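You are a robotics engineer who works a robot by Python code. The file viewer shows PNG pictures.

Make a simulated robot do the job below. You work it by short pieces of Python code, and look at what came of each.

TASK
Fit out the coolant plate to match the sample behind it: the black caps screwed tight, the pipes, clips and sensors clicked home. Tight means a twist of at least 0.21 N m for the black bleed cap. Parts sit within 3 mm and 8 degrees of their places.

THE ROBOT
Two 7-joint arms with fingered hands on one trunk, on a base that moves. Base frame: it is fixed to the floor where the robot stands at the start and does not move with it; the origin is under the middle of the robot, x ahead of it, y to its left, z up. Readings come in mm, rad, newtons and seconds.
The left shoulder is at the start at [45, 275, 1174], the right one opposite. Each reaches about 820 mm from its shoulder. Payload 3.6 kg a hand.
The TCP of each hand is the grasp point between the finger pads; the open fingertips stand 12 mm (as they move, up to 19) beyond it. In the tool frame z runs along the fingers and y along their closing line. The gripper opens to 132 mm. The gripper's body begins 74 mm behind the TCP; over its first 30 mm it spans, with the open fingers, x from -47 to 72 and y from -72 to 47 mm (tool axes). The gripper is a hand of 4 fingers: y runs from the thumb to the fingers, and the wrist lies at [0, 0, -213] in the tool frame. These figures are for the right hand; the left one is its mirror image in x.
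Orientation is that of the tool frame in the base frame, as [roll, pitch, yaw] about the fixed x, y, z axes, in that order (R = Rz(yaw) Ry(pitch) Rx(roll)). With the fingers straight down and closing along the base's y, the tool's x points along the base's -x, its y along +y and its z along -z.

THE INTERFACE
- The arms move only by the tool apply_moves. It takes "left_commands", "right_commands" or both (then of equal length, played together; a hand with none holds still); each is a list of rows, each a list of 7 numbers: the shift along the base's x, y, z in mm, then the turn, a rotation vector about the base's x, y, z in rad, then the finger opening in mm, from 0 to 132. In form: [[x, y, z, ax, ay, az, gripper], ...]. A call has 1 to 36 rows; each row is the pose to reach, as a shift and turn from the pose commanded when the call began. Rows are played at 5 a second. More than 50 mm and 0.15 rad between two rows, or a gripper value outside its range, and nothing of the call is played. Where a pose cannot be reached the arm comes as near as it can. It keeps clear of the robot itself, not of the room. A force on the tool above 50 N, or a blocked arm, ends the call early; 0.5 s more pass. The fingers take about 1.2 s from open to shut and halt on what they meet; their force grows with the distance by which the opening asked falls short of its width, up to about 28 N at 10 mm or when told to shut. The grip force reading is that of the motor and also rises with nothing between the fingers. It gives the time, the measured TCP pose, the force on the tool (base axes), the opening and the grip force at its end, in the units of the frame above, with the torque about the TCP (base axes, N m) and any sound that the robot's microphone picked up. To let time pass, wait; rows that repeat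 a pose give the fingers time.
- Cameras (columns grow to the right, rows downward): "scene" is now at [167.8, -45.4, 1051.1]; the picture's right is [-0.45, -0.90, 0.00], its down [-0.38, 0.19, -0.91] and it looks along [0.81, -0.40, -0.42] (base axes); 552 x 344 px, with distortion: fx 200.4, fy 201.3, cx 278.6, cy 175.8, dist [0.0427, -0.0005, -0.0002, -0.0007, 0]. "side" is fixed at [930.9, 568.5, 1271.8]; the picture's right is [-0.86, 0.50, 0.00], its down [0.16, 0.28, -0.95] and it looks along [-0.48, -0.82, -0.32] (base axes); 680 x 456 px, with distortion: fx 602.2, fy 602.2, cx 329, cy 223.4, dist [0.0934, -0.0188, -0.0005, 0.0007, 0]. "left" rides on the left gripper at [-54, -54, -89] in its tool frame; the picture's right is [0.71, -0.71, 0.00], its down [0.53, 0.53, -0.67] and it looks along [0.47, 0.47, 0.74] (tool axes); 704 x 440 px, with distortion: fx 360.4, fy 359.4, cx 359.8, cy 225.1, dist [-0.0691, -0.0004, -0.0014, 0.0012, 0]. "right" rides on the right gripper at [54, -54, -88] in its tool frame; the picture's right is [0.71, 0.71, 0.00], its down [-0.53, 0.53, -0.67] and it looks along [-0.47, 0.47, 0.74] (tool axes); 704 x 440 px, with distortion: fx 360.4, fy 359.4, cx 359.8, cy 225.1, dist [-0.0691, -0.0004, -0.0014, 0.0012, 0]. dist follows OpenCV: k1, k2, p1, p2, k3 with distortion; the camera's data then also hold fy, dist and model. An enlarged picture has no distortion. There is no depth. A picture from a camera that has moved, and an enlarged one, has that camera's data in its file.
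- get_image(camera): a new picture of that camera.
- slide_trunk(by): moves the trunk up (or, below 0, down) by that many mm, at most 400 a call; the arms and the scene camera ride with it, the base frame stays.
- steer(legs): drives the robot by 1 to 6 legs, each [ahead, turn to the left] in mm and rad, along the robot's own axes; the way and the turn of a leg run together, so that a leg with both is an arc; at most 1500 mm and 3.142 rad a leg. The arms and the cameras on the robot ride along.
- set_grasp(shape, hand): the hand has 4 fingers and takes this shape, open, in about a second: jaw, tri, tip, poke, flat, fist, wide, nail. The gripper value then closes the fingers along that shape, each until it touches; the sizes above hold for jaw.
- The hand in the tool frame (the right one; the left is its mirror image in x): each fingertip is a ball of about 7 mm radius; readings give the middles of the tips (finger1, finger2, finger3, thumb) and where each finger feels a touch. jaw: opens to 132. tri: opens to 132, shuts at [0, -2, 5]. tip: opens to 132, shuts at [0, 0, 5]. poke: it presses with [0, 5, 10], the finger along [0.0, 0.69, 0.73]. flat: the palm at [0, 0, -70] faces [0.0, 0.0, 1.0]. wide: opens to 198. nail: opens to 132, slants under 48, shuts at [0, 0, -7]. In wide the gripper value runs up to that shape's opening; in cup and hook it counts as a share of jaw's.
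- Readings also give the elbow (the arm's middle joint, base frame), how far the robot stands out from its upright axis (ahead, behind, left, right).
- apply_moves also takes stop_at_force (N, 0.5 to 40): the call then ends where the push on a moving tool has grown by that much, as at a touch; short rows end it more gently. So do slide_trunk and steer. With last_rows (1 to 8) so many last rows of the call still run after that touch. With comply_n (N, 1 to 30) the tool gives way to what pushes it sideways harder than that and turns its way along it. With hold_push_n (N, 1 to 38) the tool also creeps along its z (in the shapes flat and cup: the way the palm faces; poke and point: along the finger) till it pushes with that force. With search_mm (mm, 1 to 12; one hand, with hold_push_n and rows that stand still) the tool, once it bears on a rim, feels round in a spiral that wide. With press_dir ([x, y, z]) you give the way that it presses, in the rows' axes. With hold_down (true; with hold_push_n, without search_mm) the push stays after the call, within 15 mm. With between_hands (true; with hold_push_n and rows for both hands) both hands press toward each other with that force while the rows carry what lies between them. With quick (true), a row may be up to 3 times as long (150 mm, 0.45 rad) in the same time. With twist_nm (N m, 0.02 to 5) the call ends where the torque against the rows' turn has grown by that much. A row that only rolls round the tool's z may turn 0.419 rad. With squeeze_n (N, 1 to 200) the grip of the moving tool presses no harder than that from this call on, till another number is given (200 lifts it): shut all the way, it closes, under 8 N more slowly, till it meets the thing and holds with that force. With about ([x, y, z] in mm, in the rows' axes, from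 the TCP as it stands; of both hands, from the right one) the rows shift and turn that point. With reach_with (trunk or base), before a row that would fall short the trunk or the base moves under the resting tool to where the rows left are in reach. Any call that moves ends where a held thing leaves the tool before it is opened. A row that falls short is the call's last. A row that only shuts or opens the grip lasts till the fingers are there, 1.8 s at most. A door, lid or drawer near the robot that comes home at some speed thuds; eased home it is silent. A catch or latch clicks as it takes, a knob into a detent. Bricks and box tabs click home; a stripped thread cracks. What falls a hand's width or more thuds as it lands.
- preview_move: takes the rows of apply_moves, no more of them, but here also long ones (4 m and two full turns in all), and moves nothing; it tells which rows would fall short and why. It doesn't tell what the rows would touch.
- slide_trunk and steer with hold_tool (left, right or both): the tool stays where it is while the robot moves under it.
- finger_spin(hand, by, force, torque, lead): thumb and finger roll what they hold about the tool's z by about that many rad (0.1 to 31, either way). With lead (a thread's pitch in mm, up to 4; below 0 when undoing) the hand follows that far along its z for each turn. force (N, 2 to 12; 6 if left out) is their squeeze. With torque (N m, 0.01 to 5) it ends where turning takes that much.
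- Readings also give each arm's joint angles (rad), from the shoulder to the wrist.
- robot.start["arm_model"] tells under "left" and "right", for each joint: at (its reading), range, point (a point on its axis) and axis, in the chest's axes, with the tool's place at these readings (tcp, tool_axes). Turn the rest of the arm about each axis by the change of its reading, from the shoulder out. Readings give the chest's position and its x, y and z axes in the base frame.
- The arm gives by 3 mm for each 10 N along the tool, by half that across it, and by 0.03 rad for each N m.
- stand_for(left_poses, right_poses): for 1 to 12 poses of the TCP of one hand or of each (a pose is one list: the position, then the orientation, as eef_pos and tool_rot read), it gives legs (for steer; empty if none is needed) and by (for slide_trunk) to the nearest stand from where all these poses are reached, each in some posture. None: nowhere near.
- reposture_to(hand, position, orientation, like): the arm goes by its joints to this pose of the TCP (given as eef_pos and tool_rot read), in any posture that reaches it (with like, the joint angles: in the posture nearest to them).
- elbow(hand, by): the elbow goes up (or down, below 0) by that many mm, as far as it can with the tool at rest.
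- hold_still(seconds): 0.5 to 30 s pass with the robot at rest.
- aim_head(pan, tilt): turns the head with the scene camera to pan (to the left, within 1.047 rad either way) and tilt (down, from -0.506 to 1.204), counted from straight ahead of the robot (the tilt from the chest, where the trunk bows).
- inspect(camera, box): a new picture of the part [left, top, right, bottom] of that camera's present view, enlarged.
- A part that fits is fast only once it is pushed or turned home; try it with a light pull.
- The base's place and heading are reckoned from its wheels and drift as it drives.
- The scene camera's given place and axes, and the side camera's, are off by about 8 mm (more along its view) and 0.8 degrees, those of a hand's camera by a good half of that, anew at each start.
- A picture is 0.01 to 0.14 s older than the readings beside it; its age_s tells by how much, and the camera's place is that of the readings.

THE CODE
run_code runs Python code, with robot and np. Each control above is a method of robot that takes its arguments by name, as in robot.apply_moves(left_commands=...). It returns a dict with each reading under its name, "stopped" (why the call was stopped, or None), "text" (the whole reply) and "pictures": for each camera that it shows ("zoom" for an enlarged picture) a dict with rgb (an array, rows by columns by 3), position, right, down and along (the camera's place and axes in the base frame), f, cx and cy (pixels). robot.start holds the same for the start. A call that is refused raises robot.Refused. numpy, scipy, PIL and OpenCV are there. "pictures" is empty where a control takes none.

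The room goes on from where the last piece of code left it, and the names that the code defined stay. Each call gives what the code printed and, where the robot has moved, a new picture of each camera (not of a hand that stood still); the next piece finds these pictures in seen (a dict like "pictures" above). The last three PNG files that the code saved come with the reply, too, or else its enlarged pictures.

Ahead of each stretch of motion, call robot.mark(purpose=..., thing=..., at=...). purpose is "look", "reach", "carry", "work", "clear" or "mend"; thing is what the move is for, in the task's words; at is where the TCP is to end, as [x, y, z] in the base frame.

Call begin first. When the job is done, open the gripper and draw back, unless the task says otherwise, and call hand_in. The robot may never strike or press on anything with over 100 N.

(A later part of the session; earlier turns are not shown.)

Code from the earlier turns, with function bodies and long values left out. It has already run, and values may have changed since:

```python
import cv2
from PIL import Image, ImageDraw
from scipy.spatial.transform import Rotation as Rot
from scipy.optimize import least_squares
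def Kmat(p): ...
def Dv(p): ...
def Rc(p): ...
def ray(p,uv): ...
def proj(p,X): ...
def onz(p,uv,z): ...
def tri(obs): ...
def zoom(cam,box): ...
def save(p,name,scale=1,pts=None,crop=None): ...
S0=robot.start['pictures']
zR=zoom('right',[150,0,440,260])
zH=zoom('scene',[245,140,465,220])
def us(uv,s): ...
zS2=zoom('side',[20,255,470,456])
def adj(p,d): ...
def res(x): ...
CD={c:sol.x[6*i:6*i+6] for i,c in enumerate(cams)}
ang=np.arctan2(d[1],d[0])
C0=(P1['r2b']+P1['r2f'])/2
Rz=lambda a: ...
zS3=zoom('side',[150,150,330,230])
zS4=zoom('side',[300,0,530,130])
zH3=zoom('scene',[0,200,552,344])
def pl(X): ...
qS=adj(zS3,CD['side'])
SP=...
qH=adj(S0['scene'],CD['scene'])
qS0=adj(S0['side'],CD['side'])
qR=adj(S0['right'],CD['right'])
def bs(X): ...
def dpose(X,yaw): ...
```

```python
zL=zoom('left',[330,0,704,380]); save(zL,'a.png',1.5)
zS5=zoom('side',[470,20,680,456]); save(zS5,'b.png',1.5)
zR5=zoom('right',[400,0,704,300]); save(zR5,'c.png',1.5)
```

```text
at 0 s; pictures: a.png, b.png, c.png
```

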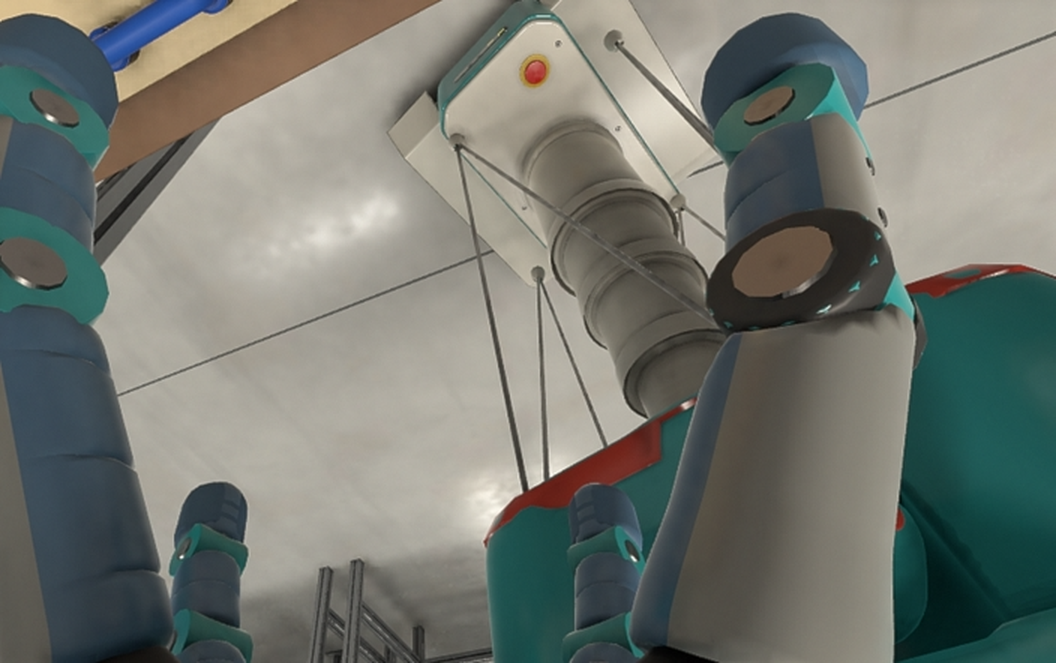

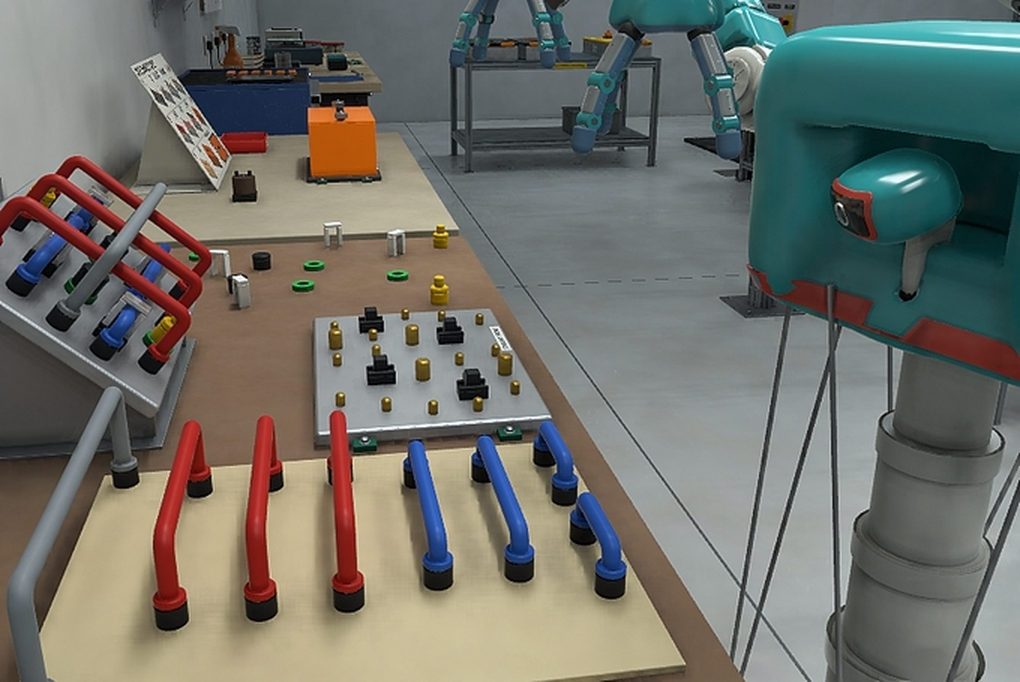

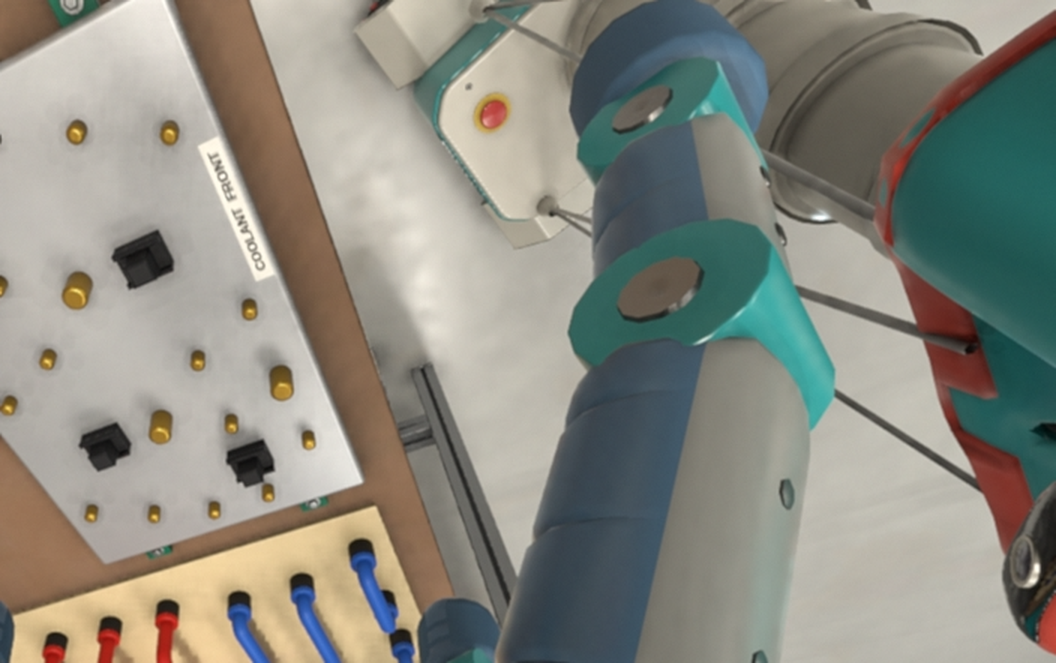

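```python
aS=adj(zS5,CD['side']); aR=adj(zR5,CD['right'])
f=lambda uv:us(uv,1.5)
print('anchorR',tri([(zL,f((457,143))),(aR,f((484,8)))]))
print('anchorL',tri([(zL,f((612,41))),(aR,f((548,207)))]))
print('estop',tri([(zL,f((535,70))),(aR,f((492,113)))]))
print('rodtop',tri([(aS,f((830,287))),(aR,f((970,347)))]))
print('chest corner',tri([(aS,f((750,268))),(zL,f((485,542)))]),tri([(aS,f((750,268))),(aR,f((880,215)))]))
print('base corner',onz(zL,f((388,132)),100),onz(aR,f((355,28)),100),onz(aR,f((515,247)),100))
print('leg', tri([(adj(zH3,CD['scene']),us((20,545),2)),(zL,f((205,135)))]))
AM=robot.start['arm_model']
def fk(side,q):
    m=AM[side]; T=np.eye(4); pts=[]; axs=[]
    for i in range(7):
        a=np.array(m['axis'][i]); a=a/np.linalg.norm(a); p=np.array(m['point'][i])
        pts.append(T[:3,:3]@p+T[:3,3]); axs.append(T[:3,:3]@a)
        R=Rot.from_rotvec(a*(q[i]-m['at'][i])).as_matrix(); Ti=np.eye(4); Ti[:3,:3]=R; Ti[:3,3]=p-R@p; T=T@Ti
    return T[:3,:3]@np.array(m['tcp'])+T[:3,3], T[:3,:3]@np.array(m['tool_axes']).T, np.array(pts), np.array(axs)
for s in ('left','right'):
    p,R,pts,axs=fk(s,AM[s]['at'])
    Cc=np.array(robot.start['chest axes']).T; cp=np.array(robot.start['chest position'])
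    print(s,Cc@p+cp, Cc.T@p+cp, robot.start[s+'_eef_pos']); print(Cc@R)
    print(fk(s,[0,0,0,0.035,0,0,0])[2])
```

```text
anchorR (array([ -46.31,  191.29, -706.5 ]), [81.9, 81.9])
anchorL (array([ 231.22, -117.88,  630.65]), [27.4, 27.4])
estop (array([177.37, -58.79, 260.11]), [2.2, 2.2])
rodtop (array([112.15, -76.  , 962.58]), [0.1, 0.1])
chest corner (array([ 331.98,   42.56, 1083.75]), [42.6, 42.6]) (array([ 124.41, -178.11,  958.92]), [0.2, 0.2])
base corner [245.64 205.74 100.  ] [ 242.33 -222.4   100.  ] [245.16 212.36 100.  ]
leg (array([475.37, 150.02, 817.96]), [16.7, 16.7])
left [ 417.38  -10.8  1161.16] [ 415.89  -10.8  1185.22] [419.1, -11.3, 1158.8]
[[-1. -0. -0.]
 [-0.  1.  0.]
 [ 0.  0. -1.]]
[[  19.1   214.6     1.5 ]
 [  18.99  282.68    1.47]
 [  19.07  282.63  -92.12]
 [  48.36  282.7  -310.46]
 [  22.52  282.66 -403.62]
 [  29.48  282.58 -599.31]
 [  31.42  282.66 -654.3 ]]
right [ 298.76 -411.1  1193.15] [ 295.61 -411.1  1210.2 ] [300.8, -410.7, 1191.9]
[[-1. -0. -0.]
 [-0.  1.  0.]
 [ 0.  0. -1.]]
[[  19.1  -214.5     1.5 ]
 [  19.18 -282.54    1.51]
 [  19.19 -282.46  -92.07]
 [  48.54 -282.52 -310.48]
 [  22.75 -282.55 -403.62]
 [  29.75 -282.52 -599.35]
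 [  31.72 -282.52 -654.23]]
at 0 s; pictures: none, as the robot has not moved
```

```python
def Rtool(yaw): # fingers down; yaw=0: tool x -> -X, y -> +Y
    return Rz(yaw)@np.diag([-1.,1.,-1.])
def eul(R): return Rot.from_matrix(R).as_euler('xyz')
def Re(e): return Rot.from_euler('xyz',e).as_matrix()
def ik(side,p,R,q0,w=0.02):
    m=AM[side]; lo,hi=np.array(m['range']).T
    def f(q):
        a,B,_,_=fk(side,q); return np.r_[(a-p),200*Rot.from_matrix(B@R.T).as_rotvec(),w*(q-q0)]
    s=least_squares(f,np.clip(q0,lo+1e-3,hi-1e-3),bounds=(lo,hi)); return s.x,np.linalg.norm(s.fun[:6])
def test(side,stand,X,yaw):
    sx,sy,sh=stand
    p=Rz(-sh)@(np.array(X,float)-[sx,sy,0]); y=yaw-sh
    p0=np.array(robot.start[side+'_eef_pos'])
    mid=p+[0,0,100]
    rows=[list(map(float,np.r_[mid-p0,0,0,y,60])),list(map(float,np.r_[p-p0,0,0,y,60]))]
    r=robot.preview_move(**{side+'_commands':rows}); return p,r['text']
st=(-375,-144,np.radians(20))
for nm,X in {'ring_d':[304,-510,845],'sen_b':[-100,-535,860],'sen_a':[-60,-245,860],'sF':[-90,55,870],'c2':[0,-55,870],'clipFL':[-45,110,890],'clipBL':[45,55,890]}.items():
    print(nm,*test('right',st,X,np.radians(20)))
for nm,X in {'sB':[-92,413,875],'l2':[30,343,875],'BR':[45,-110,890],'FR':[-45,-55,890]}.items():
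    print(nm,*test('left',st,X,np.radians(45)))
```

```text
ring_d [ 512.87 -576.16  845.  ] right hand would fall short: row 1, 2 (row 1: joint 1, 2 at its end (1 is at the shoulder); short by 52.0 mm and 0.0 rad; another posture of the arm reaches the last pose; with reach_with the robot looks for a place from which the rows are in reach)
right fingertips at the last pose, as now bent (base frame): [[439.0, -577.0, 841.0], [511.0, -505.0, 841.0], [583.0, -577.0, 841.0], [511.0, -650.0, 841.0]]
sen_b [ 124.69 -461.48  860.  ] right hand would fall short: row 1, 2 (row 1: joint 1, 4 at its end (1 is at the shoulder); short by 63.0 mm and 0.0 rad; another posture of the arm reaches the last pose; with reach_with the robot looks for a place from which the rows are in reach)
right fingertips at the last pose, as now bent (base frame): [[51.0, -462.0, 856.0], [123.0, -390.0, 856.0], [195.0, -462.0, 856.0], [123.0, -535.0, 856.0]]
sen_a [ 261.46 -202.65  860.  ] right hand would fall short: row 1, 2 (row 1: joint 2, 7 at its end (1 is at the shoulder); short by 16.0 mm and 0.0 rad; another posture of the arm reaches the last pose; with reach_with the robot looks for a place from which the rows are in reach)
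right fingertips at the last pose, as now bent (base frame): [[188.0, -203.0, 856.0], [260.0, -131.0, 856.0], [332.0, -203.0, 856.0], [260.0, -276.0, 856.0]]
sF [335.87  89.52 870.  ] right hand would fall short: row 1, 2 (row 1: joint 2 at its end (1 is at the shoulder); short by 304.0 mm and 0.0 rad; another posture of the arm reaches the last pose; with reach_with the robot looks for a place from which the rows are in reach)
right fingertips at the last pose, as now bent (base frame): [[262.0, 89.0, 866.0], [334.0, 161.0, 866.0], [406.0, 89.0, 866.0], [334.0, 16.0, 866.0]]
c2 [382.82 -44.62 870.  ] right hand would fall short: row 1, 2 (row 1: joint 1, 2 at its end (1 is at the shoulder); short by 189.0 mm and 0.0 rad; another posture of the arm reaches the last pose; with reach_with the robot looks for a place from which the rows are in reach)
right fingertips at the last pose, as now bent (base frame): [[309.0, -45.0, 866.0], [381.0, 27.0, 866.0], [453.0, -45.0, 866.0], [381.0, -118.0, 866.0]]
clipFL [396.97 125.82 890.  ] right hand would fall short: row 1, 2 (row 1: joint 2 at its end (1 is at the shoulder); short by 350.0 mm and 0.0 rad; another posture of the arm reaches the last pose; with reach_with the robot looks for a place from which the rows are in reach)
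right fingertips at the last pose, as now bent (base frame): [[323.0, 125.0, 886.0], [395.0, 197.0, 886.0], [467.0, 125.0, 886.0], [395.0, 52.0, 886.0]]
clipBL [462.73  43.35 890.  ] right hand would fall short: row 1, 2 (row 1: joint 1, 2 at its end (1 is at the shoulder); short by 298.0 mm and 0.0 rad; another posture of the arm reaches the last pose; with reach_with the robot looks for a place from which the rows are in reach)
right fingertips at the last pose, as now bent (base frame): [[389.0, 43.0, 886.0], [461.0, 115.0, 886.0], [533.0, 43.0, 886.0], [461.0, -30.0, 886.0]]
sB [456.44 426.62 875.  ] every row is in reach
left fingertips at the last pose, as now bent (base frame): [[521.0, 458.0, 872.0], [424.0, 493.0, 872.0], [389.0, 396.0, 872.0], [486.0, 360.0, 872.0]]
l2 [547.14 319.11 875.  ] every row is in reach
left fingertips at the last pose, as now bent (base frame): [[612.0, 350.0, 872.0], [515.0, 385.0, 872.0], [480.0, 288.0, 872.0], [577.0, 253.0, 872.0]]
BR [ 406.3 -111.7  890. ] every row is in reach
left fingertips at the last pose, as now bent (base frame): [[471.0, -81.0, 887.0], [374.0, -46.0, 887.0], [339.0, -143.0, 887.0], [436.0, -178.0, 887.0]]
FR [340.54 -29.23 890.  ] every row is in reach
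left fingertips at the last pose, as now bent (base frame): [[405.0, 2.0, 887.0], [308.0, 37.0, 887.0], [273.0, -60.0, 887.0], [370.0, -95.0, 887.0]]
at 0 s; pictures: scene, side
```

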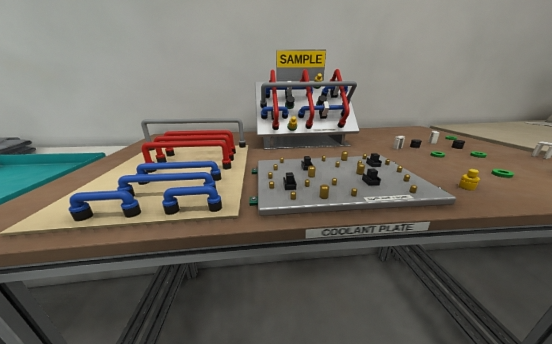

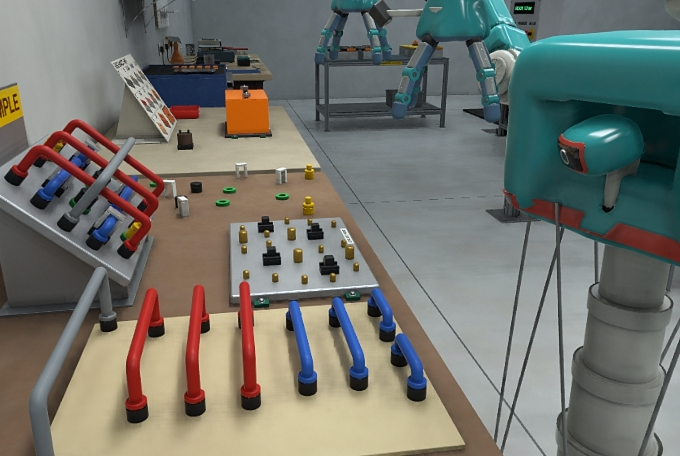

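```python
for s in ('left','right'):
    p,R,pts,axs=fk(s,np.zeros(7)); print(s,p); print(np.round(R,2)); print(np.round(axs,2))
Cc=np.array(robot.start['chest axes']).T; cp=np.array(robot.start['chest position'])
def sols(side,stand,X,yaw,n=40,seed=0):
    sx,sy,sh=stand
    p=Rz(-sh)@(np.array(X,float)-[sx,sy,0]); R=Rtool(yaw-sh)
    pc=Cc.T@(p-cp); Rc_=Cc.T@R
    lo,hi=np.array(AM[side]['range']).T; rng=np.random.default_rng(seed); out=[]
    for i in range(n):
        q,e=ik(side,pc,Rc_,rng.uniform(lo,hi),w=0.001)
        if e<0.5: out.append((q,Cc@fk(side,q)[2][3]+cp,np.min(np.minimum(q-lo,hi-q)[[0,1,2,4,5]])))
    return out
for o in sorted(sols('right',st,[0,-55,870],np.radians(20)),key=lambda o:-o[2])[:14]: print(*o)
```

```text
left [  19.52  282.59 -811.36]
[[ 0.  1.  0.]
 [ 1.  0.  0.]
 [ 0.  0. -1.]]
[[ 0.   -0.96 -0.3 ]
 [ 1.    0.    0.  ]
 [-0.    0.    1.  ]
 [ 0.   -1.    0.  ]
 [-0.    0.    1.  ]
 [-0.   -1.   -0.  ]
 [-0.   -0.    1.  ]]
right [  19.78 -282.52 -811.4 ]
[[ 0.  1.  0.]
 [ 1. -0. -0.]
 [-0.  0. -1.]]
[[-0.   -0.96  0.3 ]
 [-1.    0.   -0.  ]
 [ 0.   -0.   -1.  ]
 [-0.   -1.    0.  ]
 [ 0.   -0.   -1.  ]
 [-0.   -1.    0.  ]
 [ 0.   -0.   -1.  ]]
[ 1.66  0.53 -1.68  1.81  1.61 -1.16  0.01] [ 356.39 -309.37 1196.87] 0.8467724829757919
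[ 1.43  0.53 -1.42  1.81  1.44 -1.42 -0.  ] [ 353.11 -328.47 1131.19] 0.5915657588538978
[ 1.37  0.52 -1.36  1.81  1.4  -1.48 -0.01] [ 350.37 -330.58 1113.85] 0.5265167219615063
[ 2.07  0.37 -2.15  1.8  -1.11  0.69  3.  ] [ 330.21 -231.91 1297.22] 0.4122905856360868
[ 2.2   0.26 -2.31  1.79 -0.81  0.53  2.81] [ 309.48 -191.23 1321.45] 0.2508342363853333
[ 1.13  0.42 -1.07  1.8   1.19 -1.76 -0.09] [ 329.44 -325.7  1038.98] 0.24632342555627695
[ 1.13  0.42 -1.07  1.8   1.19 -1.76 -0.09] [ 329.21 -325.56 1038.38] 0.24402315339853153
[ 2.27  0.19 -2.4   1.79 -0.57  0.46  2.62] [ 295.09 -165.98 1330.6 ] 0.1623539471936244
[ 1.03  0.36 -0.96  1.8   1.09 -1.88 -0.15] [ 316.34 -316.5  1009.09] 0.13120452713247888
[ 1.    0.33 -0.92  1.8  -2.09  1.92  2.97] [ 311.18 -312.24  999.07] 0.09165332971772688
[ 0.98  0.31 -0.9   1.8  -2.11  1.94  2.95] [ 307.43 -308.99  992.29] 0.06461604762141593
[ 0.93  0.27 -0.84  1.79 -2.18  2.    2.91] [ 298.54 -300.76  977.68] 0.0052917001351349136
[ 0.93  0.27 -0.83  1.79  0.95 -2.01 -0.23] [ 297.69 -299.95  976.38] 1.2680229901640416e-06
[ 0.93  0.27 -0.84  1.79 -2.19  2.01  2.91] [ 297.71 -299.95  976.39] 8.576737999810291e-07
at 0 s; pictures: none, as the robot has not moved
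```

```python
import time
ST=dict(robot.start)
def upd(r):
    global ST
    for k,v in r.items():
        if k not in('pictures',): ST[k]=v
    return r
def show(r,side=None):
    t=r['text'].split('\n')
    keep=[l for l in t if not any(s in l for s in ('chest','stands out','trunk travel','elbow','head pan','robot x')) and not (side and l.startswith({'left':'right_','right':'left_'}[side]))]
    print('\n'.join(keep))
tg=bs([-365,-155,0]); a1=float(np.arctan2(tg[1],tg[0])); L=float(np.hypot(tg[0],tg[1])); hd=float(ang+np.radians(20))
print(tg,a1,L,hd)
robot.mark(purpose='reach',thing='green seals and other parts beside the coolant plate',at=[float(v) for v in tg+Rz(hd)@np.array(ST['right_eef_pos'])])
r=upd(robot.steer(legs=[[0,a1],[L,0],[0,hd-a1]])); print(r['text'])
```

```text
[  72.68 -353.01    0.  ] -1.3677329675884358 360.41186590933654 -0.023199941157232062
t: 9.5
left_eef_pos: [488.1, -375.3, 1159.3]
left_tool_rot: [3.141, -0.002, 3.126]
left_contact_force: [0.1, -0.2, 0.7]
left_moment: [0.0, -0.01, 0.01]
left_width: 131.9
left_finger_force: 0.0
left_shape: jaw
left_fingertips: [[-72.8, 0.4, 5.2], [0.1, 72.7, 5.5], [72.3, -0.3, 5.0], [-0.3, -73.8, 4.4]]
left_joint angles: [1.941, 0.436, -1.112, 1.316, -1.253, 1.834, -0.201]
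left_elbow: [408.7, -109.6, 1292.7]
right_eef_pos: [363.7, -774.1, 1191.1]
right_tool_rot: [3.141, -0.002, 3.127]
right_contact_force: [0.8, 0.5, 0.3]
right_moment: [0.01, 0.02, -0.02]
right_width: 131.7
right_finger_force: 0.1
right_shape: jaw
right_fingertips: [[71.9, 0.1, 5.0], [-0.5, 72.5, 5.5], [-72.0, 0.2, 4.8], [-0.1, -72.9, 4.4]]
right_joint angles: [0.283, 2.417, 0.028, 1.92, -0.681, 1.56, 1.901]
right_elbow: [81.1, -848.8, 1387.4]
trunk travel left (down, up): [-425.0, 251.0]
robot x, y, heading: [66.5, -359.1, -0.015]
stands out: [499.0, 257.0, 343.0, 563.0]
chest position: [75.9, -359.0, 1147.9]
chest axes: [[0.9995, -0.0145, -0.029], [0.0145, 0.9999, 0.0001], [0.029, -0.0006, 0.9996]]
head pan, tilt: [-0.461, 0.433]
at 10 s; pictures: scene, right, left, side
```

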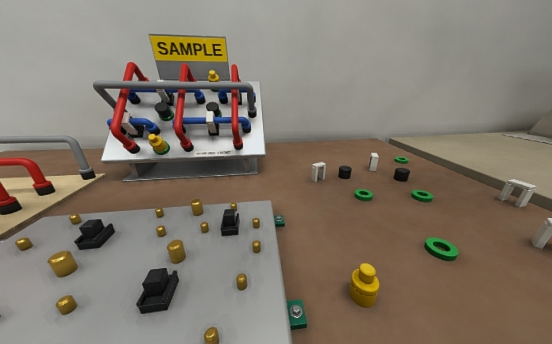

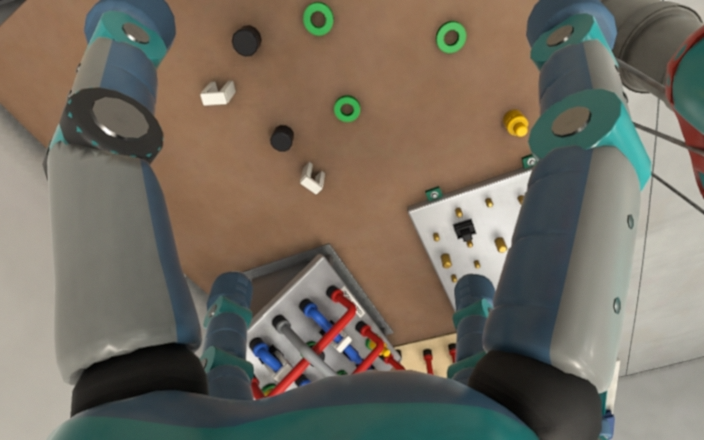

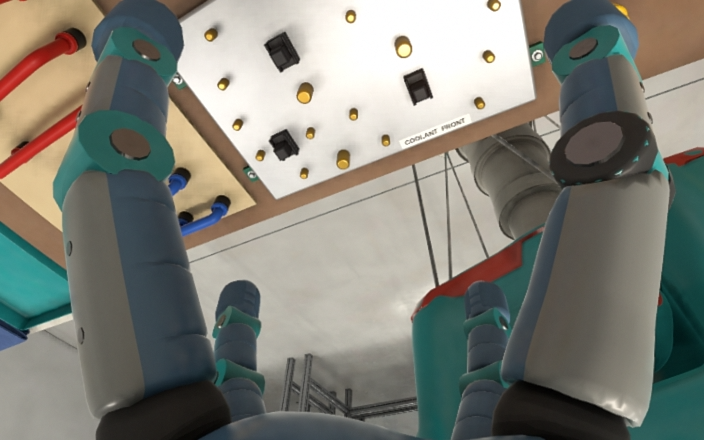

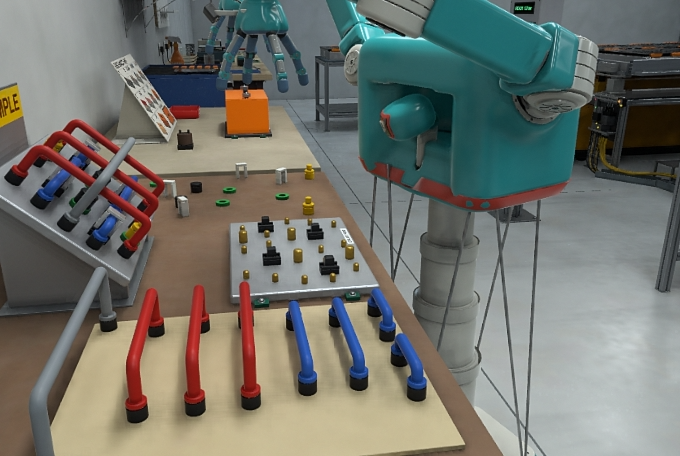

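```python
S1=seen
z1=zoom('scene',[85,55,275,175]); save(z1,'a.png',2)
z2=zoom('right',[230,250,410,400]); save(z2,'b.png',1.5)
z3=zoom('scene',[130,190,270,320]); save(z3,'c.png',2)
```

```text
at 10 s; pictures: a.png, b.png, c.png
```

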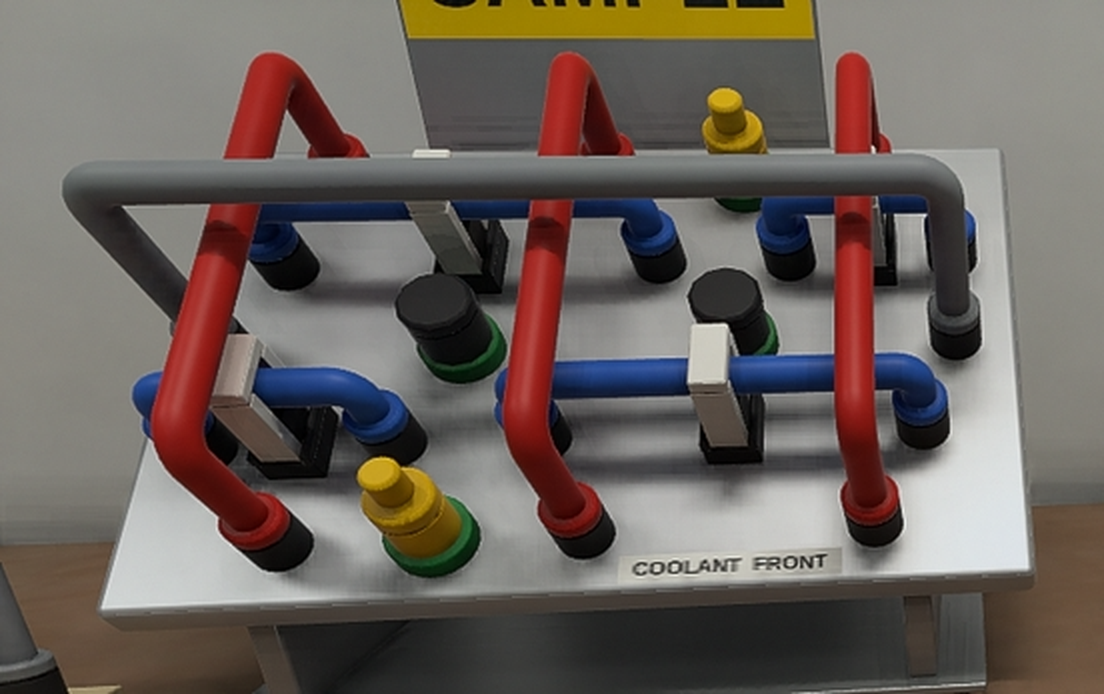

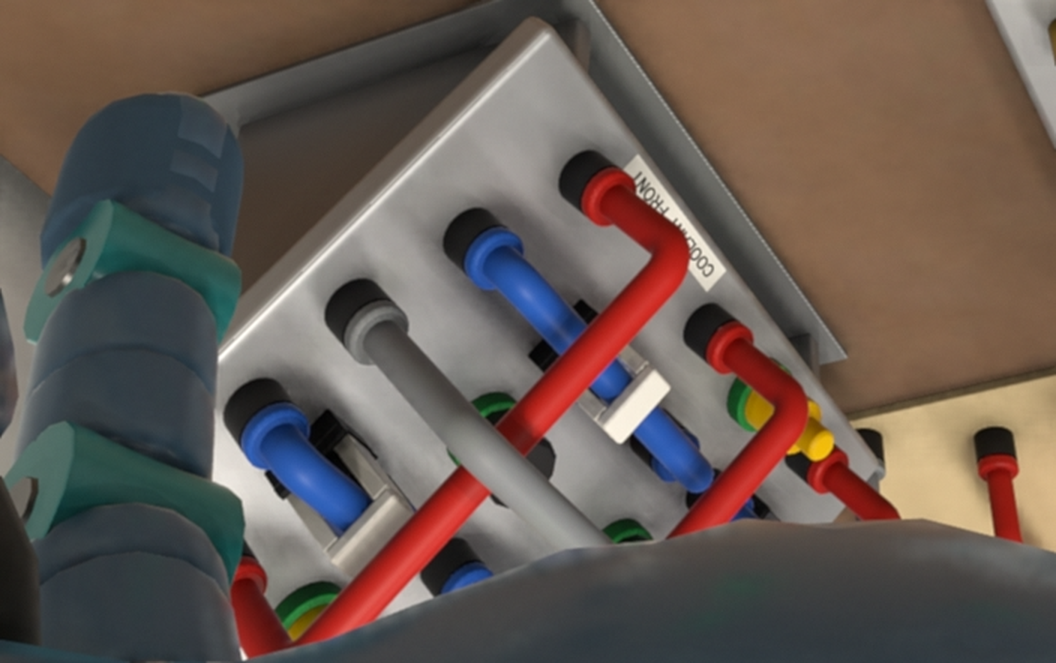

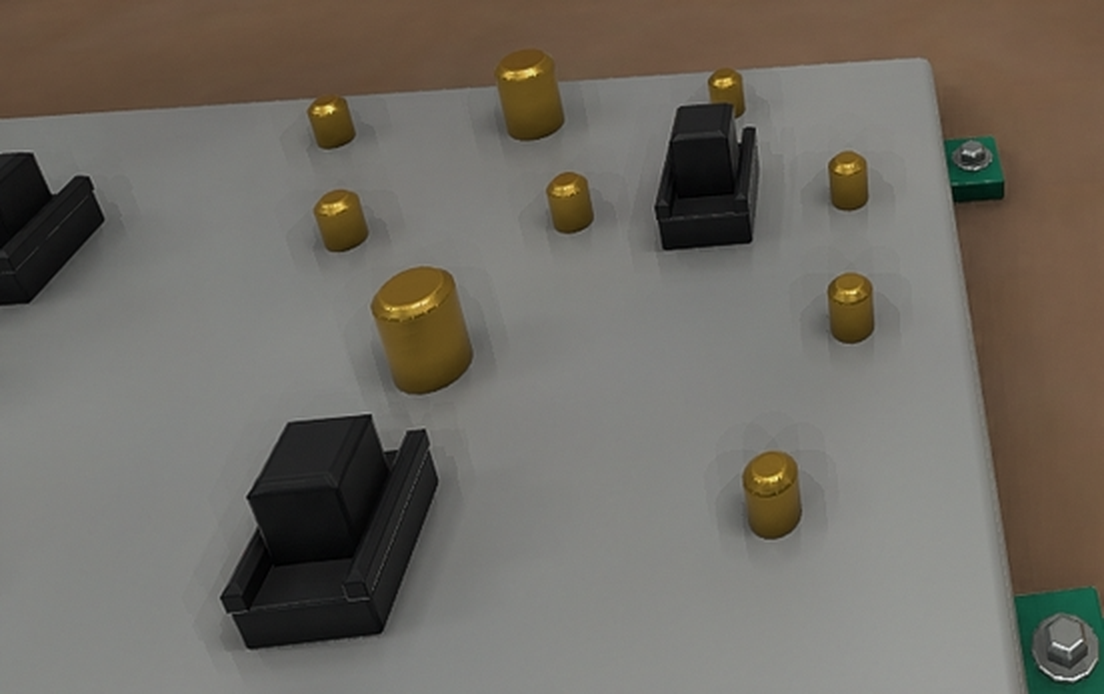

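```python
from scipy import ndimage as ndi
STUD={'r1b':(90,110),'r1f':(-90,110),'r2b':(90,0),'r2f':(-90,0),'r3b':(90,-110),'r3f':(-90,-110),
 'bBLl':(45,130),'bBLr':(45,-20),'bBRl':(45,-75),'bBRr':(45,-145),'bFLl':(-45,145),'bFLr':(-45,75),'bFRl':(-45,20),'bFRr':(-45,-130),
 'gl':(0,145),'gr':(0,-145),'c1':(0,55),'c2':(0,-55),'sF':(-90,55),'sB':(90,-55)}
BIG={'c1','c2','sF','sB'}
DIM={'s':[4.5,13,2.0],'b':[7.5,22,2.0]}
TH=np.linspace(0,2*np.pi,32,endpoint=False); CIRC=np.c_[np.cos(TH),np.sin(TH)]
def lathe(prof): return np.vstack([np.c_[r*CIRC,np.full(len(TH),z)] for r,z in prof])
def studpts(k,dim=None):
    r,h,c=(dim or DIM)['b' if k in BIG else 's']; return lathe([(r,0),(r,h-c),(r-c,h)])
def hull(uv): return cv2.convexHull(uv.astype(np.float32))[:,0,:].astype(float)
def polycen(h):
    m=cv2.moments(h.astype(np.float32)); return np.array([m['m10'],m['m01']])/m['m00'],m['m00']
def score(p,col):
    a=cv2.GaussianBlur(p['rgb'].astype(np.float32),(0,0),0.6); R,G,B=a[...,0],a[...,1],a[...,2]; s=R+G+B+30
    if col=='brass': return ((R+G)/2-B)/s*3-np.maximum(0,(R-G)/s*3-0.35)*2
    if col=='green': return (G-R)/s*3
    if col=='yellow': return (G-B)/s*3
    if col=='blue': return (B-R)/s*3
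    if col=='red': return (R-G)/s*3
    if col=='black': return -(R+G+B)/3/100
    if col=='white': return np.minimum(R,B)/100
def blob(sc,h,pad,thr=None,up=4):
    x0,y0=np.floor(h.min(0)-pad).astype(int); x1,y1=np.ceil(h.max(0)+pad).astype(int)
    x0=max(x0,0);y0=max(y0,0);x1=min(x1,sc.shape[1]);y1=min(y1,sc.shape[0])
    if x1-x0<5 or y1-y0<5: return None
    w=cv2.resize(sc[y0:y1,x0:x1],None,fx=up,fy=up,interpolation=cv2.INTER_CUBIC)
    if thr is None:
        lo,hi=np.percentile(w,30),np.percentile(w,98)
        if hi-lo<0.2: return None
        hi=np.median(w[w>(lo+hi)/2]); thr=(lo+hi)/2
    lab,n=ndi.label(w>thr)
    if n==0: return None
    c=(polycen(h)[0]-[x0,y0]+.5)*up-.5; best=None
    for i in range(1,n+1):
        ys,xs=np.nonzero(lab==i)
        if len(xs)<0.3*polycen(h)[1]*up*up: continue
        d=np.hypot(xs.mean()-c[0],ys.mean()-c[1])
        if best is None or d<best[0]: best=(d,xs,ys)
    if best is None: return None
    _,xs,ys=best
    if xs.min()==0 or ys.min()==0 or xs.max()==w.shape[1]-1 or ys.max()==w.shape[0]-1: return None
    return (hull(np.c_[xs,ys])+.5)/up-.5+[x0,y0]
def T_pl(PL,X): return np.atleast_2d(np.array(X,float))@Rz(PL[3]).T+PL[:3]
def find_studs(p,q,PL,padmm=8,skip=(),tol=0.25):
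    sc=score(p,'brass'); out={}
    for k,(x,y) in STUD.items():
        if k in skip: continue
        W=T_pl(PL,studpts(k)+[x,y,0]); dep=(W.mean(0)-q['position'])@q['along']
        if dep<40: continue
        Y=(W.mean(0)-q['position'])@Rc(q).T
        if np.hypot(Y[0],Y[1])/Y[2]>1.7: continue
        h=hull(proj(q,W)); b=blob(sc,h,padmm*p['f']/dep+2)
        if b is None: continue
        (c0,a0),(c1,a1)=polycen(h),polycen(b)
        if abs(a1/a0-1)>tol: continue
        m=np.array([x,y,DIM['b' if k in BIG else 's'][1]/2])
        out[k]=dict(m=m,uv=proj(q,T_pl(PL,m))[0]+c1-c0,b=b,ratio=a1/a0,d=c1-c0)
    return out
def overlay(p,polys,name,scale=2,crop=None,pts=()):
    im=Image.fromarray(p['rgb']); o=np.zeros(2)
    if crop is not None: im=im.crop(crop); o=np.array(crop[:2])
    im=im.resize((int(im.width*scale),int(im.height*scale)),Image.BICUBIC); d=ImageDraw.Draw(im)
    for h,c in polys:
        h=(np.array(h)-o+.5)*scale-.5; d.line([tuple(v) for v in h]+[tuple(h[0])],fill=c)
    for u in pts:
        u=(np.array(u)-o+.5)*scale-.5; d.line([u[0]-4,u[1],u[0]+4,u[1]],fill=(255,0,255)); d.line([u[0],u[1]-4,u[0],u[1]+4],fill=(255,0,255))
    im.save(name)
PL=np.array([C0[0],C0[1],857.,ang]); CD['left']=np.zeros(6)
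for c,n in (('scene','a'),('left','b'),('right','c')):
    q=adj(S1[c],CD[c]); o=find_studs(S1[c],q,PL,padmm=14,tol=0.5); print(c,{k:(v['d'].round(1).tolist(),round(v['ratio'],2)) for k,v in o.items()})
    overlay(S1[c],[(hull(proj(q,T_pl(PL,studpts(k)+[*STUD[k],0]))),(255,0,0)) for k in STUD]+[(v['b'],(0,255,255)) for v in o.values()],n+'.png',1.6)
```

```text
scene {'bBLr': ([-9.4, 2.4], 1.04), 'bBRl': ([-6.7, 2.3], 0.99), 'bBRr': ([-4.0, 2.3], 1.01), 'bFRr': ([-6.1, 6.7], 1.11), 'gr': ([-4.4, 3.7], 1.04), 'c2': ([-9.6, 4.1], 1.1), 'sB': ([-6.7, 0.3], 1.22)}
left {'r1b': ([1.2, 14.0], 0.88), 'r1f': ([2.2, 10.4], 0.84), 'r2f': ([1.9, 10.9], 0.85), 'r3f': ([2.4, 11.1], 0.84), 'bBLl': ([1.8, 12.8], 0.89), 'bBLr': ([1.1, 13.4], 1.0), 'bFLl': ([2.2, 11.1], 0.84), 'bFLr': ([1.8, 11.4], 0.87), 'bFRl': ([1.7, 11.8], 0.86), 'bFRr': ([2.4, 11.7], 0.95), 'gl': ([2.1, 11.9], 0.9), 'c1': ([1.5, 12.7], 0.89), 'c2': ([1.5, 12.7], 1.03), 'sF': ([1.9, 10.9], 0.88)}
right {'r2b': ([6.6, 2.3], 0.65), 'r3b': ([7.1, 2.0], 1.04), 'bBLr': ([7.1, 2.3], 0.84), 'bBRl': ([7.3, 2.4], 0.75), 'bBRr': ([7.7, 2.3], 0.92), 'bFRr': ([7.8, 1.1], 0.72), 'gr': ([8.3, 2.0], 0.96), 'c2': ([7.6, 2.2], 0.79), 'sB': ([6.8, 2.2], 0.81)}
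at 10 s; pictures: a.png, b.png, c.png
```

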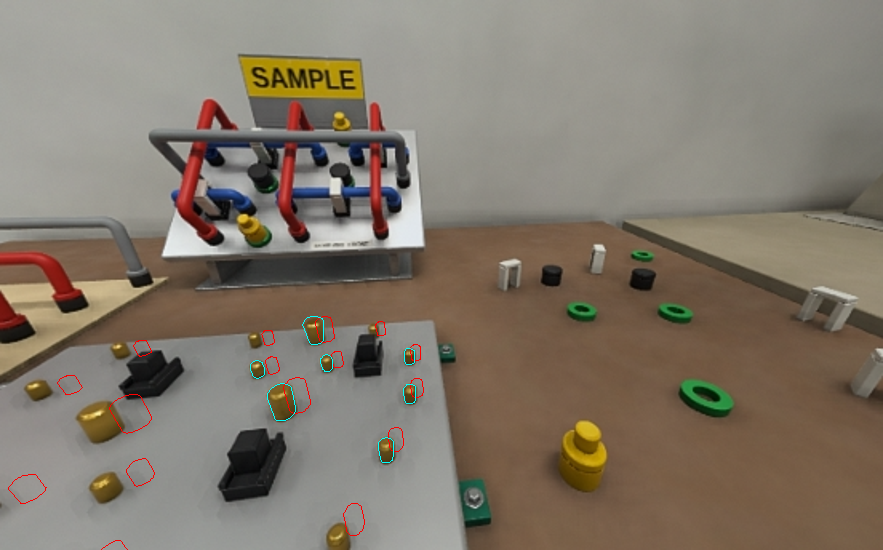

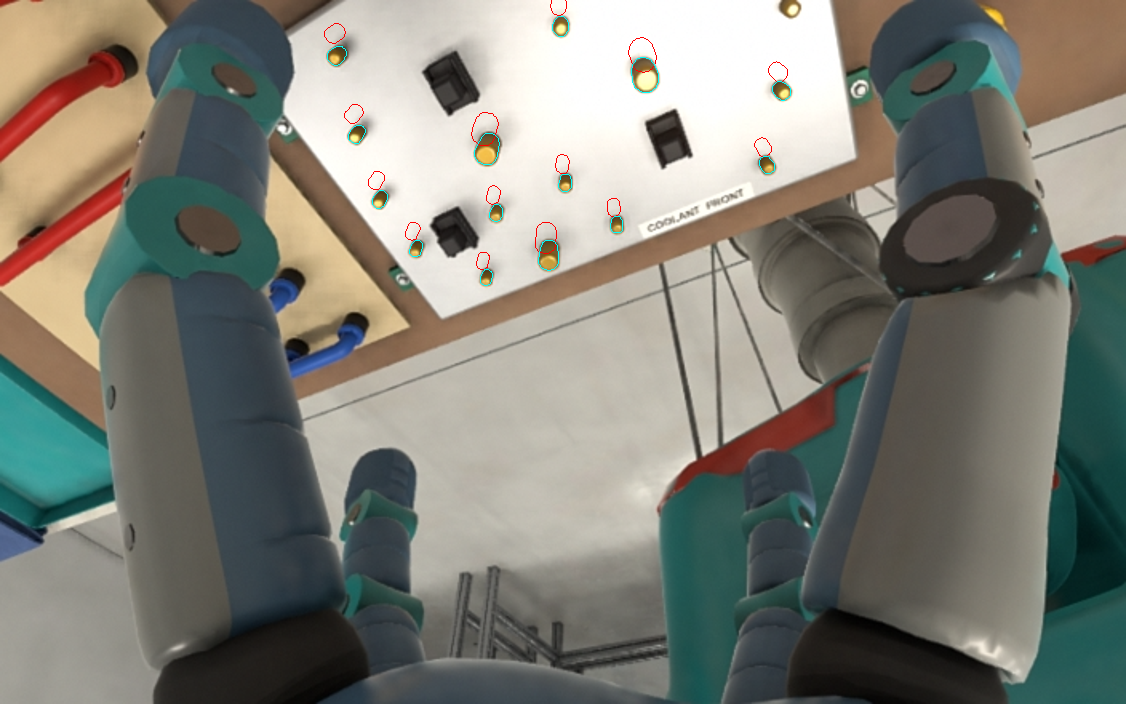

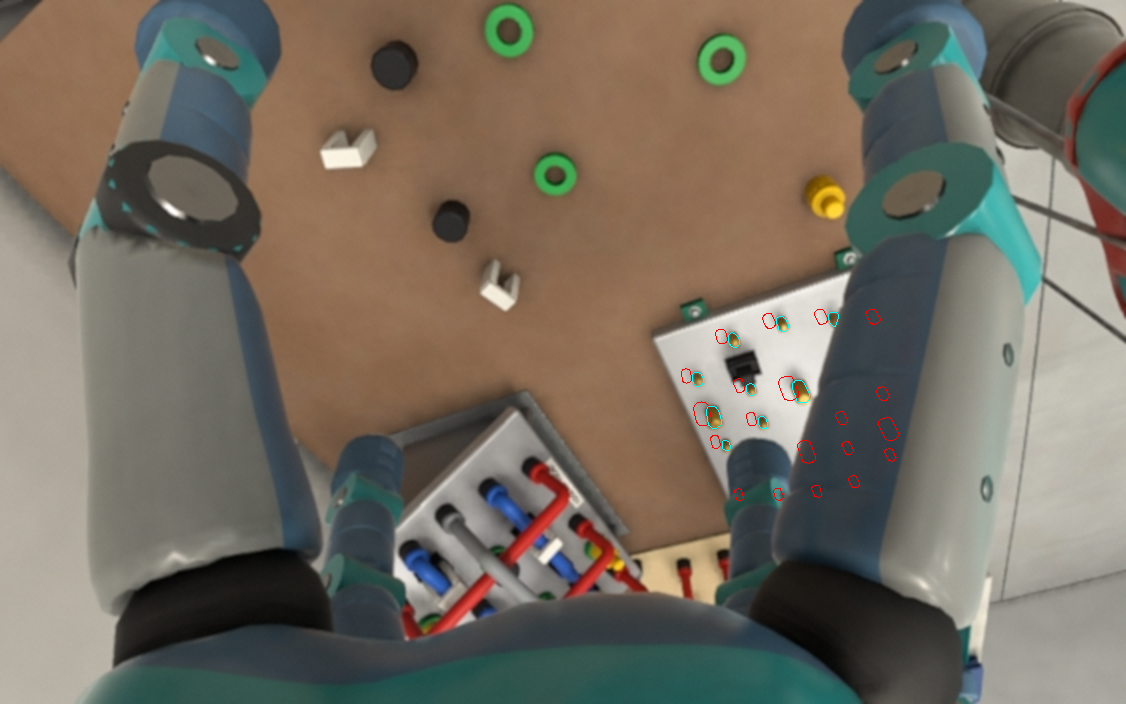

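```python
VIEWS=[]   # dict(cam,stand,p,obs,key)
PLS={0:PL.copy(),1:PL+[-7,8,0,0]}; SC=1.0
CAMS=['scene','right','left']
def fproj(p,d,X,n=None):
    R=Rc(p); Y=(X-np.array(p['position']))@R.T-d[:3]; Y=Y@Rot.from_rotvec(d[3:]).as_matrix().T
    if n is not None: Y=(Y-n[:3])@Rot.from_rotvec(n[3:]).as_matrix().T
    x,y=Y[:,0]/Y[:,2],Y[:,1]/Y[:,2]; k1,k2,p1,p2,k3=Dv(p); r2=x*x+y*y; s=1+k1*r2+k2*r2*r2
    return np.c_[p['f']*(x*s+2*p1*x*y+p2*(r2+2*x*x))+p['cx'],p.get('fy',p['f'])*(y*s+p1*(r2+2*y*y)+2*p2*x*y)+p['cy']]
def cal(p,cam): return adj(p,CD[cam])
def add_view(p,cam,stand,skip=(),padmm=8,tol=0.3):
    o=find_studs(p,cal(p,cam),PLS[stand],padmm=padmm,skip=skip,tol=tol)
    if o: VIEWS.append(dict(cam=cam,stand=stand,p=p,obs=o,skip=skip,key=(cam,tuple(np.round(p['position'],1)))))
    return o
EXTRA=[]  # (cam, tool-frame pseudo picture, point, uv, sigma px)
def BA(verbose=True,sn=(0.25,0.0008)):
    global SC
    stands=sorted(PLS); keys=sorted(set(v['key'] for v in VIEWS))
    x0=np.r_[np.concatenate([CD[c] for c in CAMS]),np.concatenate([PLS[s] for s in stands]),SC,np.zeros(6*len(keys))]
    n0=18+4*len(stands)
    dat=[(v,np.array([o['m'] for o in v['obs'].values()]),np.array([o['uv'] for o in v['obs'].values()])) for v in VIEWS]
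    def f(x,det=False):
        r=[];D={c:x[6*i:6*i+6] for i,c in enumerate(CAMS)}; P={s:x[18+4*i:22+4*i] for i,s in enumerate(stands)}; sc=x[n0]; N=x[n0+1:].reshape(-1,6)
        for v,M,U in dat:
            W=T_pl(P[v['stand']],M*[sc,sc,1]); e=fproj(v['p'],D[v['cam']],W,N[keys.index(v['key'])])-U
            dep=(W-v['p']['position'])@v['p']['along']; sig=np.hypot(0.25,0.12*v['p']['f']/dep)
            r.append((e/sig[:,None]).ravel())
            if det: print(v['cam'],v['stand'],len(M),'rms mm %.2f'%np.sqrt(np.mean((e*dep[:,None]/v['p']['f'])**2)),'noise',N[keys.index(v['key'])][:3],np.round(N[keys.index(v['key'])][3:]*1000,1))
        for c,p,X,uv,sg in EXTRA: r.append(((fproj(p,D[c],np.atleast_2d(X))-uv)/sg).ravel())
        for c in CAMS:
            s=1 if c=='scene' else .55; r.append(np.r_[D[c][:3]/(5*s),D[c][3:]/(0.009*s)])
        for s in stands[1:]: r.append([(P[s][2]-P[stands[0]][2])/0.7])
        r.append([(sc-1)/0.004]); r.append((N/np.r_[[sn[0]]*3,[sn[1]]*3]).ravel())
        return np.concatenate(r)
    xs=np.r_[np.tile([1,1,1,.003,.003,.003],3),np.tile([1,1,1,.003],len(stands)),.003,np.tile([1,1,1,.003,.003,.003],len(keys))]
    s=least_squares(f,x0,x_scale=xs,loss='soft_l1',f_scale=2.0); x=s.x
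    cov=np.linalg.pinv(s.jac.T@s.jac); sd=np.sqrt(np.diag(cov))
    for i,c in enumerate(CAMS): CD[c]=x[6*i:6*i+6]
    for i,k in enumerate(stands): PLS[k]=x[18+4*i:22+4*i]
    SC=x[n0]
    if verbose:
        if verbose>1: f(x,True)
        for i,c in enumerate(CAMS): print(c,CD[c][:3],np.degrees(CD[c][3:]),'sd',sd[6*i:6*i+3],np.degrees(sd[6*i+3:6*i+6]))
        for i,k in enumerate(stands): print('plate',k,PLS[k][:3],round(np.degrees(PLS[k][3]),3),'sd',sd[18+4*i:21+4*i],round(np.degrees(sd[21+4*i]),3))
        print('scale',round(SC,4),round(sd[n0],4))
def redetect():
    for v in VIEWS: v['obs']=find_studs(v['p'],cal(v['p'],v['cam']),PLS[v['stand']],padmm=5,skip=v['skip'],tol=0.25) or v['obs']
zl=[zoom('left',b) for b in ([190,0,370,190],[340,0,520,160])]
zr=[zoom('right',[410,170,540,290])]
zh=[z3,zoom('scene',[0,195,130,344]),zoom('scene',[130,250,270,344])]
for p in zl: add_view(p,'left',1,padmm=12)
for p in zr: add_view(p,'right',1,padmm=12,skip=('bBRl','bFRr'))
for p in zh: add_view(p,'scene',1,skip=('r3b',),padmm=10)
add_view(zR,'right',0); add_view(zH,'scene',0,skip=('c2','bBRl','r3b','sB'))
BA(); redetect(); BA(2)
for v in VIEWS: print(v['cam'],{k:round(o['ratio'],2) for k,o in v['obs'].items()})
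def ovv(v,name,scale=1.6,crop=None):
    q=cal(v['p'],v['cam']); overlay(v['p'],[(hull(proj(q,T_pl(PLS[v['stand']],studpts(k)+[*STUD[k],0]))),(255,0,0)) for k in v['obs']]+[(o['b'],(0,255,255)) for o in v['obs'].values()],name,scale,crop)
ovv(VIEWS[0],'a.png');ovv(VIEWS[3],'b.png',2);ovv(VIEWS[2],'c.png')
```

```text
scene [ 4.23  2.6  -1.83] [-0.13 -0.03 -0.55] sd [2.23 2.25 2.02] [0.06 0.19 0.09]
right [0.79 4.13 0.31] [-0.46  0.18  0.47] sd [2.08 2.29 1.99] [0.07 0.14 0.16]
left [ 1.4  -1.83  0.07] [0.3  0.37 0.11] sd [2.17 2.09 1.97] [0.12 0.16 0.16]
plate 0 [ 469.5  -341.26  865.12] -21.086 sd [2.08 2.12 2.42] 0.205
plate 1 [ 461.22 -334.12  865.38] -21.008 sd [2.19 2.2  2.41] 0.202
scale 0.9999 0.0035
left 1 12 rms mm 0.11 noise [ 0.01 -0.01  0.  ] [0.1 0.1 0.1]
left 1 7 rms mm 0.18 noise [ 0.01 -0.01  0.  ] [0.1 0.1 0.1]
right 1 7 rms mm 0.03 noise [0.01 0.12 0.04] [ 0.5  0.  -0.2]
scene 1 8 rms mm 0.07 noise [0.1  0.07 0.01] [ 0.  -0.1  0. ]
scene 1 9 rms mm 0.09 noise [0.1  0.07 0.01] [ 0.  -0.1  0. ]
scene 1 1 rms mm 0.06 noise [0.1  0.07 0.01] [ 0.  -0.1  0. ]
right 0 20 rms mm 0.07 noise [-0.01 -0.09 -0.03] [-0.7  0.1  0.4]
scene 0 16 rms mm 0.15 noise [-0.09 -0.07 -0.01] [-0.   0.1 -0.1]
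scene [ 4.21  2.64 -1.87] [-0.14 -0.03 -0.55] sd [2.23 2.25 2.02] [0.06 0.19 0.09]
right [0.79 4.13 0.29] [-0.45  0.18  0.47] sd [2.08 2.28 1.99] [0.07 0.14 0.16]
left [ 1.39 -1.85  0.06] [0.3  0.37 0.11] sd [2.17 2.1  1.97] [0.12 0.16 0.16]
plate 0 [ 469.53 -341.26  865.13] -21.089 sd [2.08 2.12 2.42] 0.205
plate 1 [ 461.23 -334.1   865.4 ] -21.008 sd [2.19 2.2  2.41] 0.202
scale 0.9999 0.0035
left {'r1b': 0.99, 'r1f': 0.95, 'r2f': 0.95, 'bBLl': 0.98, 'bBLr': 0.89, 'bFLl': 0.96, 'bFLr': 0.96, 'bFRl': 0.94, 'gl': 0.97, 'c1': 0.94, 'c2': 0.98, 'sF': 0.96}
left {'r2f': 0.98, 'r3f': 0.99, 'bBLr': 0.89, 'bFLr': 0.99, 'bFRl': 0.96, 'bFRr': 0.98, 'c2': 0.92}
right {'r2b': 0.94, 'r3b': 0.95, 'bBLr': 0.94, 'bBRr': 0.98, 'gr': 0.96, 'c2': 0.96, 'sB': 0.96}
scene {'r2b': 1.03, 'bBLr': 1.01, 'bBRl': 1.01, 'bBRr': 1.0, 'bFRr': 1.03, 'gr': 1.02, 'c2': 1.01, 'sB': 1.04}
scene {'r1b': 1.03, 'r2b': 1.03, 'bBLl': 1.01, 'bBLr': 1.0, 'bBRl': 1.0, 'bFRl': 1.05, 'c1': 1.01, 'c2': 1.0, 'sB': 1.04}
scene {'bFRr': 1.05}
right {'r1b': 0.84, 'r1f': 0.79, 'r2b': 0.87, 'r2f': 0.84, 'r3b': 0.9, 'r3f': 0.83, 'bBLl': 0.85, 'bBLr': 0.87, 'bBRl': 0.89, 'bBRr': 0.9, 'bFLl': 0.8, 'bFLr': 0.85, 'bFRl': 0.84, 'bFRr': 0.86, 'gl': 0.83, 'gr': 0.88, 'c1': 0.88, 'c2': 0.91, 'sF': 0.88, 'sB': 0.92}
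scene {'r1b': 1.15, 'r1f': 0.97, 'r2b': 1.1, 'r2f': 0.96, 'r3f': 0.96, 'bBLl': 0.94, 'bBLr': 0.94, 'bBRr': 0.98, 'bFLl': 0.96, 'bFLr': 0.96, 'bFRl': 0.95, 'bFRr': 0.95, 'gl': 0.94, 'gr': 1.0, 'c1': 0.99, 'sF': 0.97}
at 10 s; pictures: a.png, b.png, c.png
```

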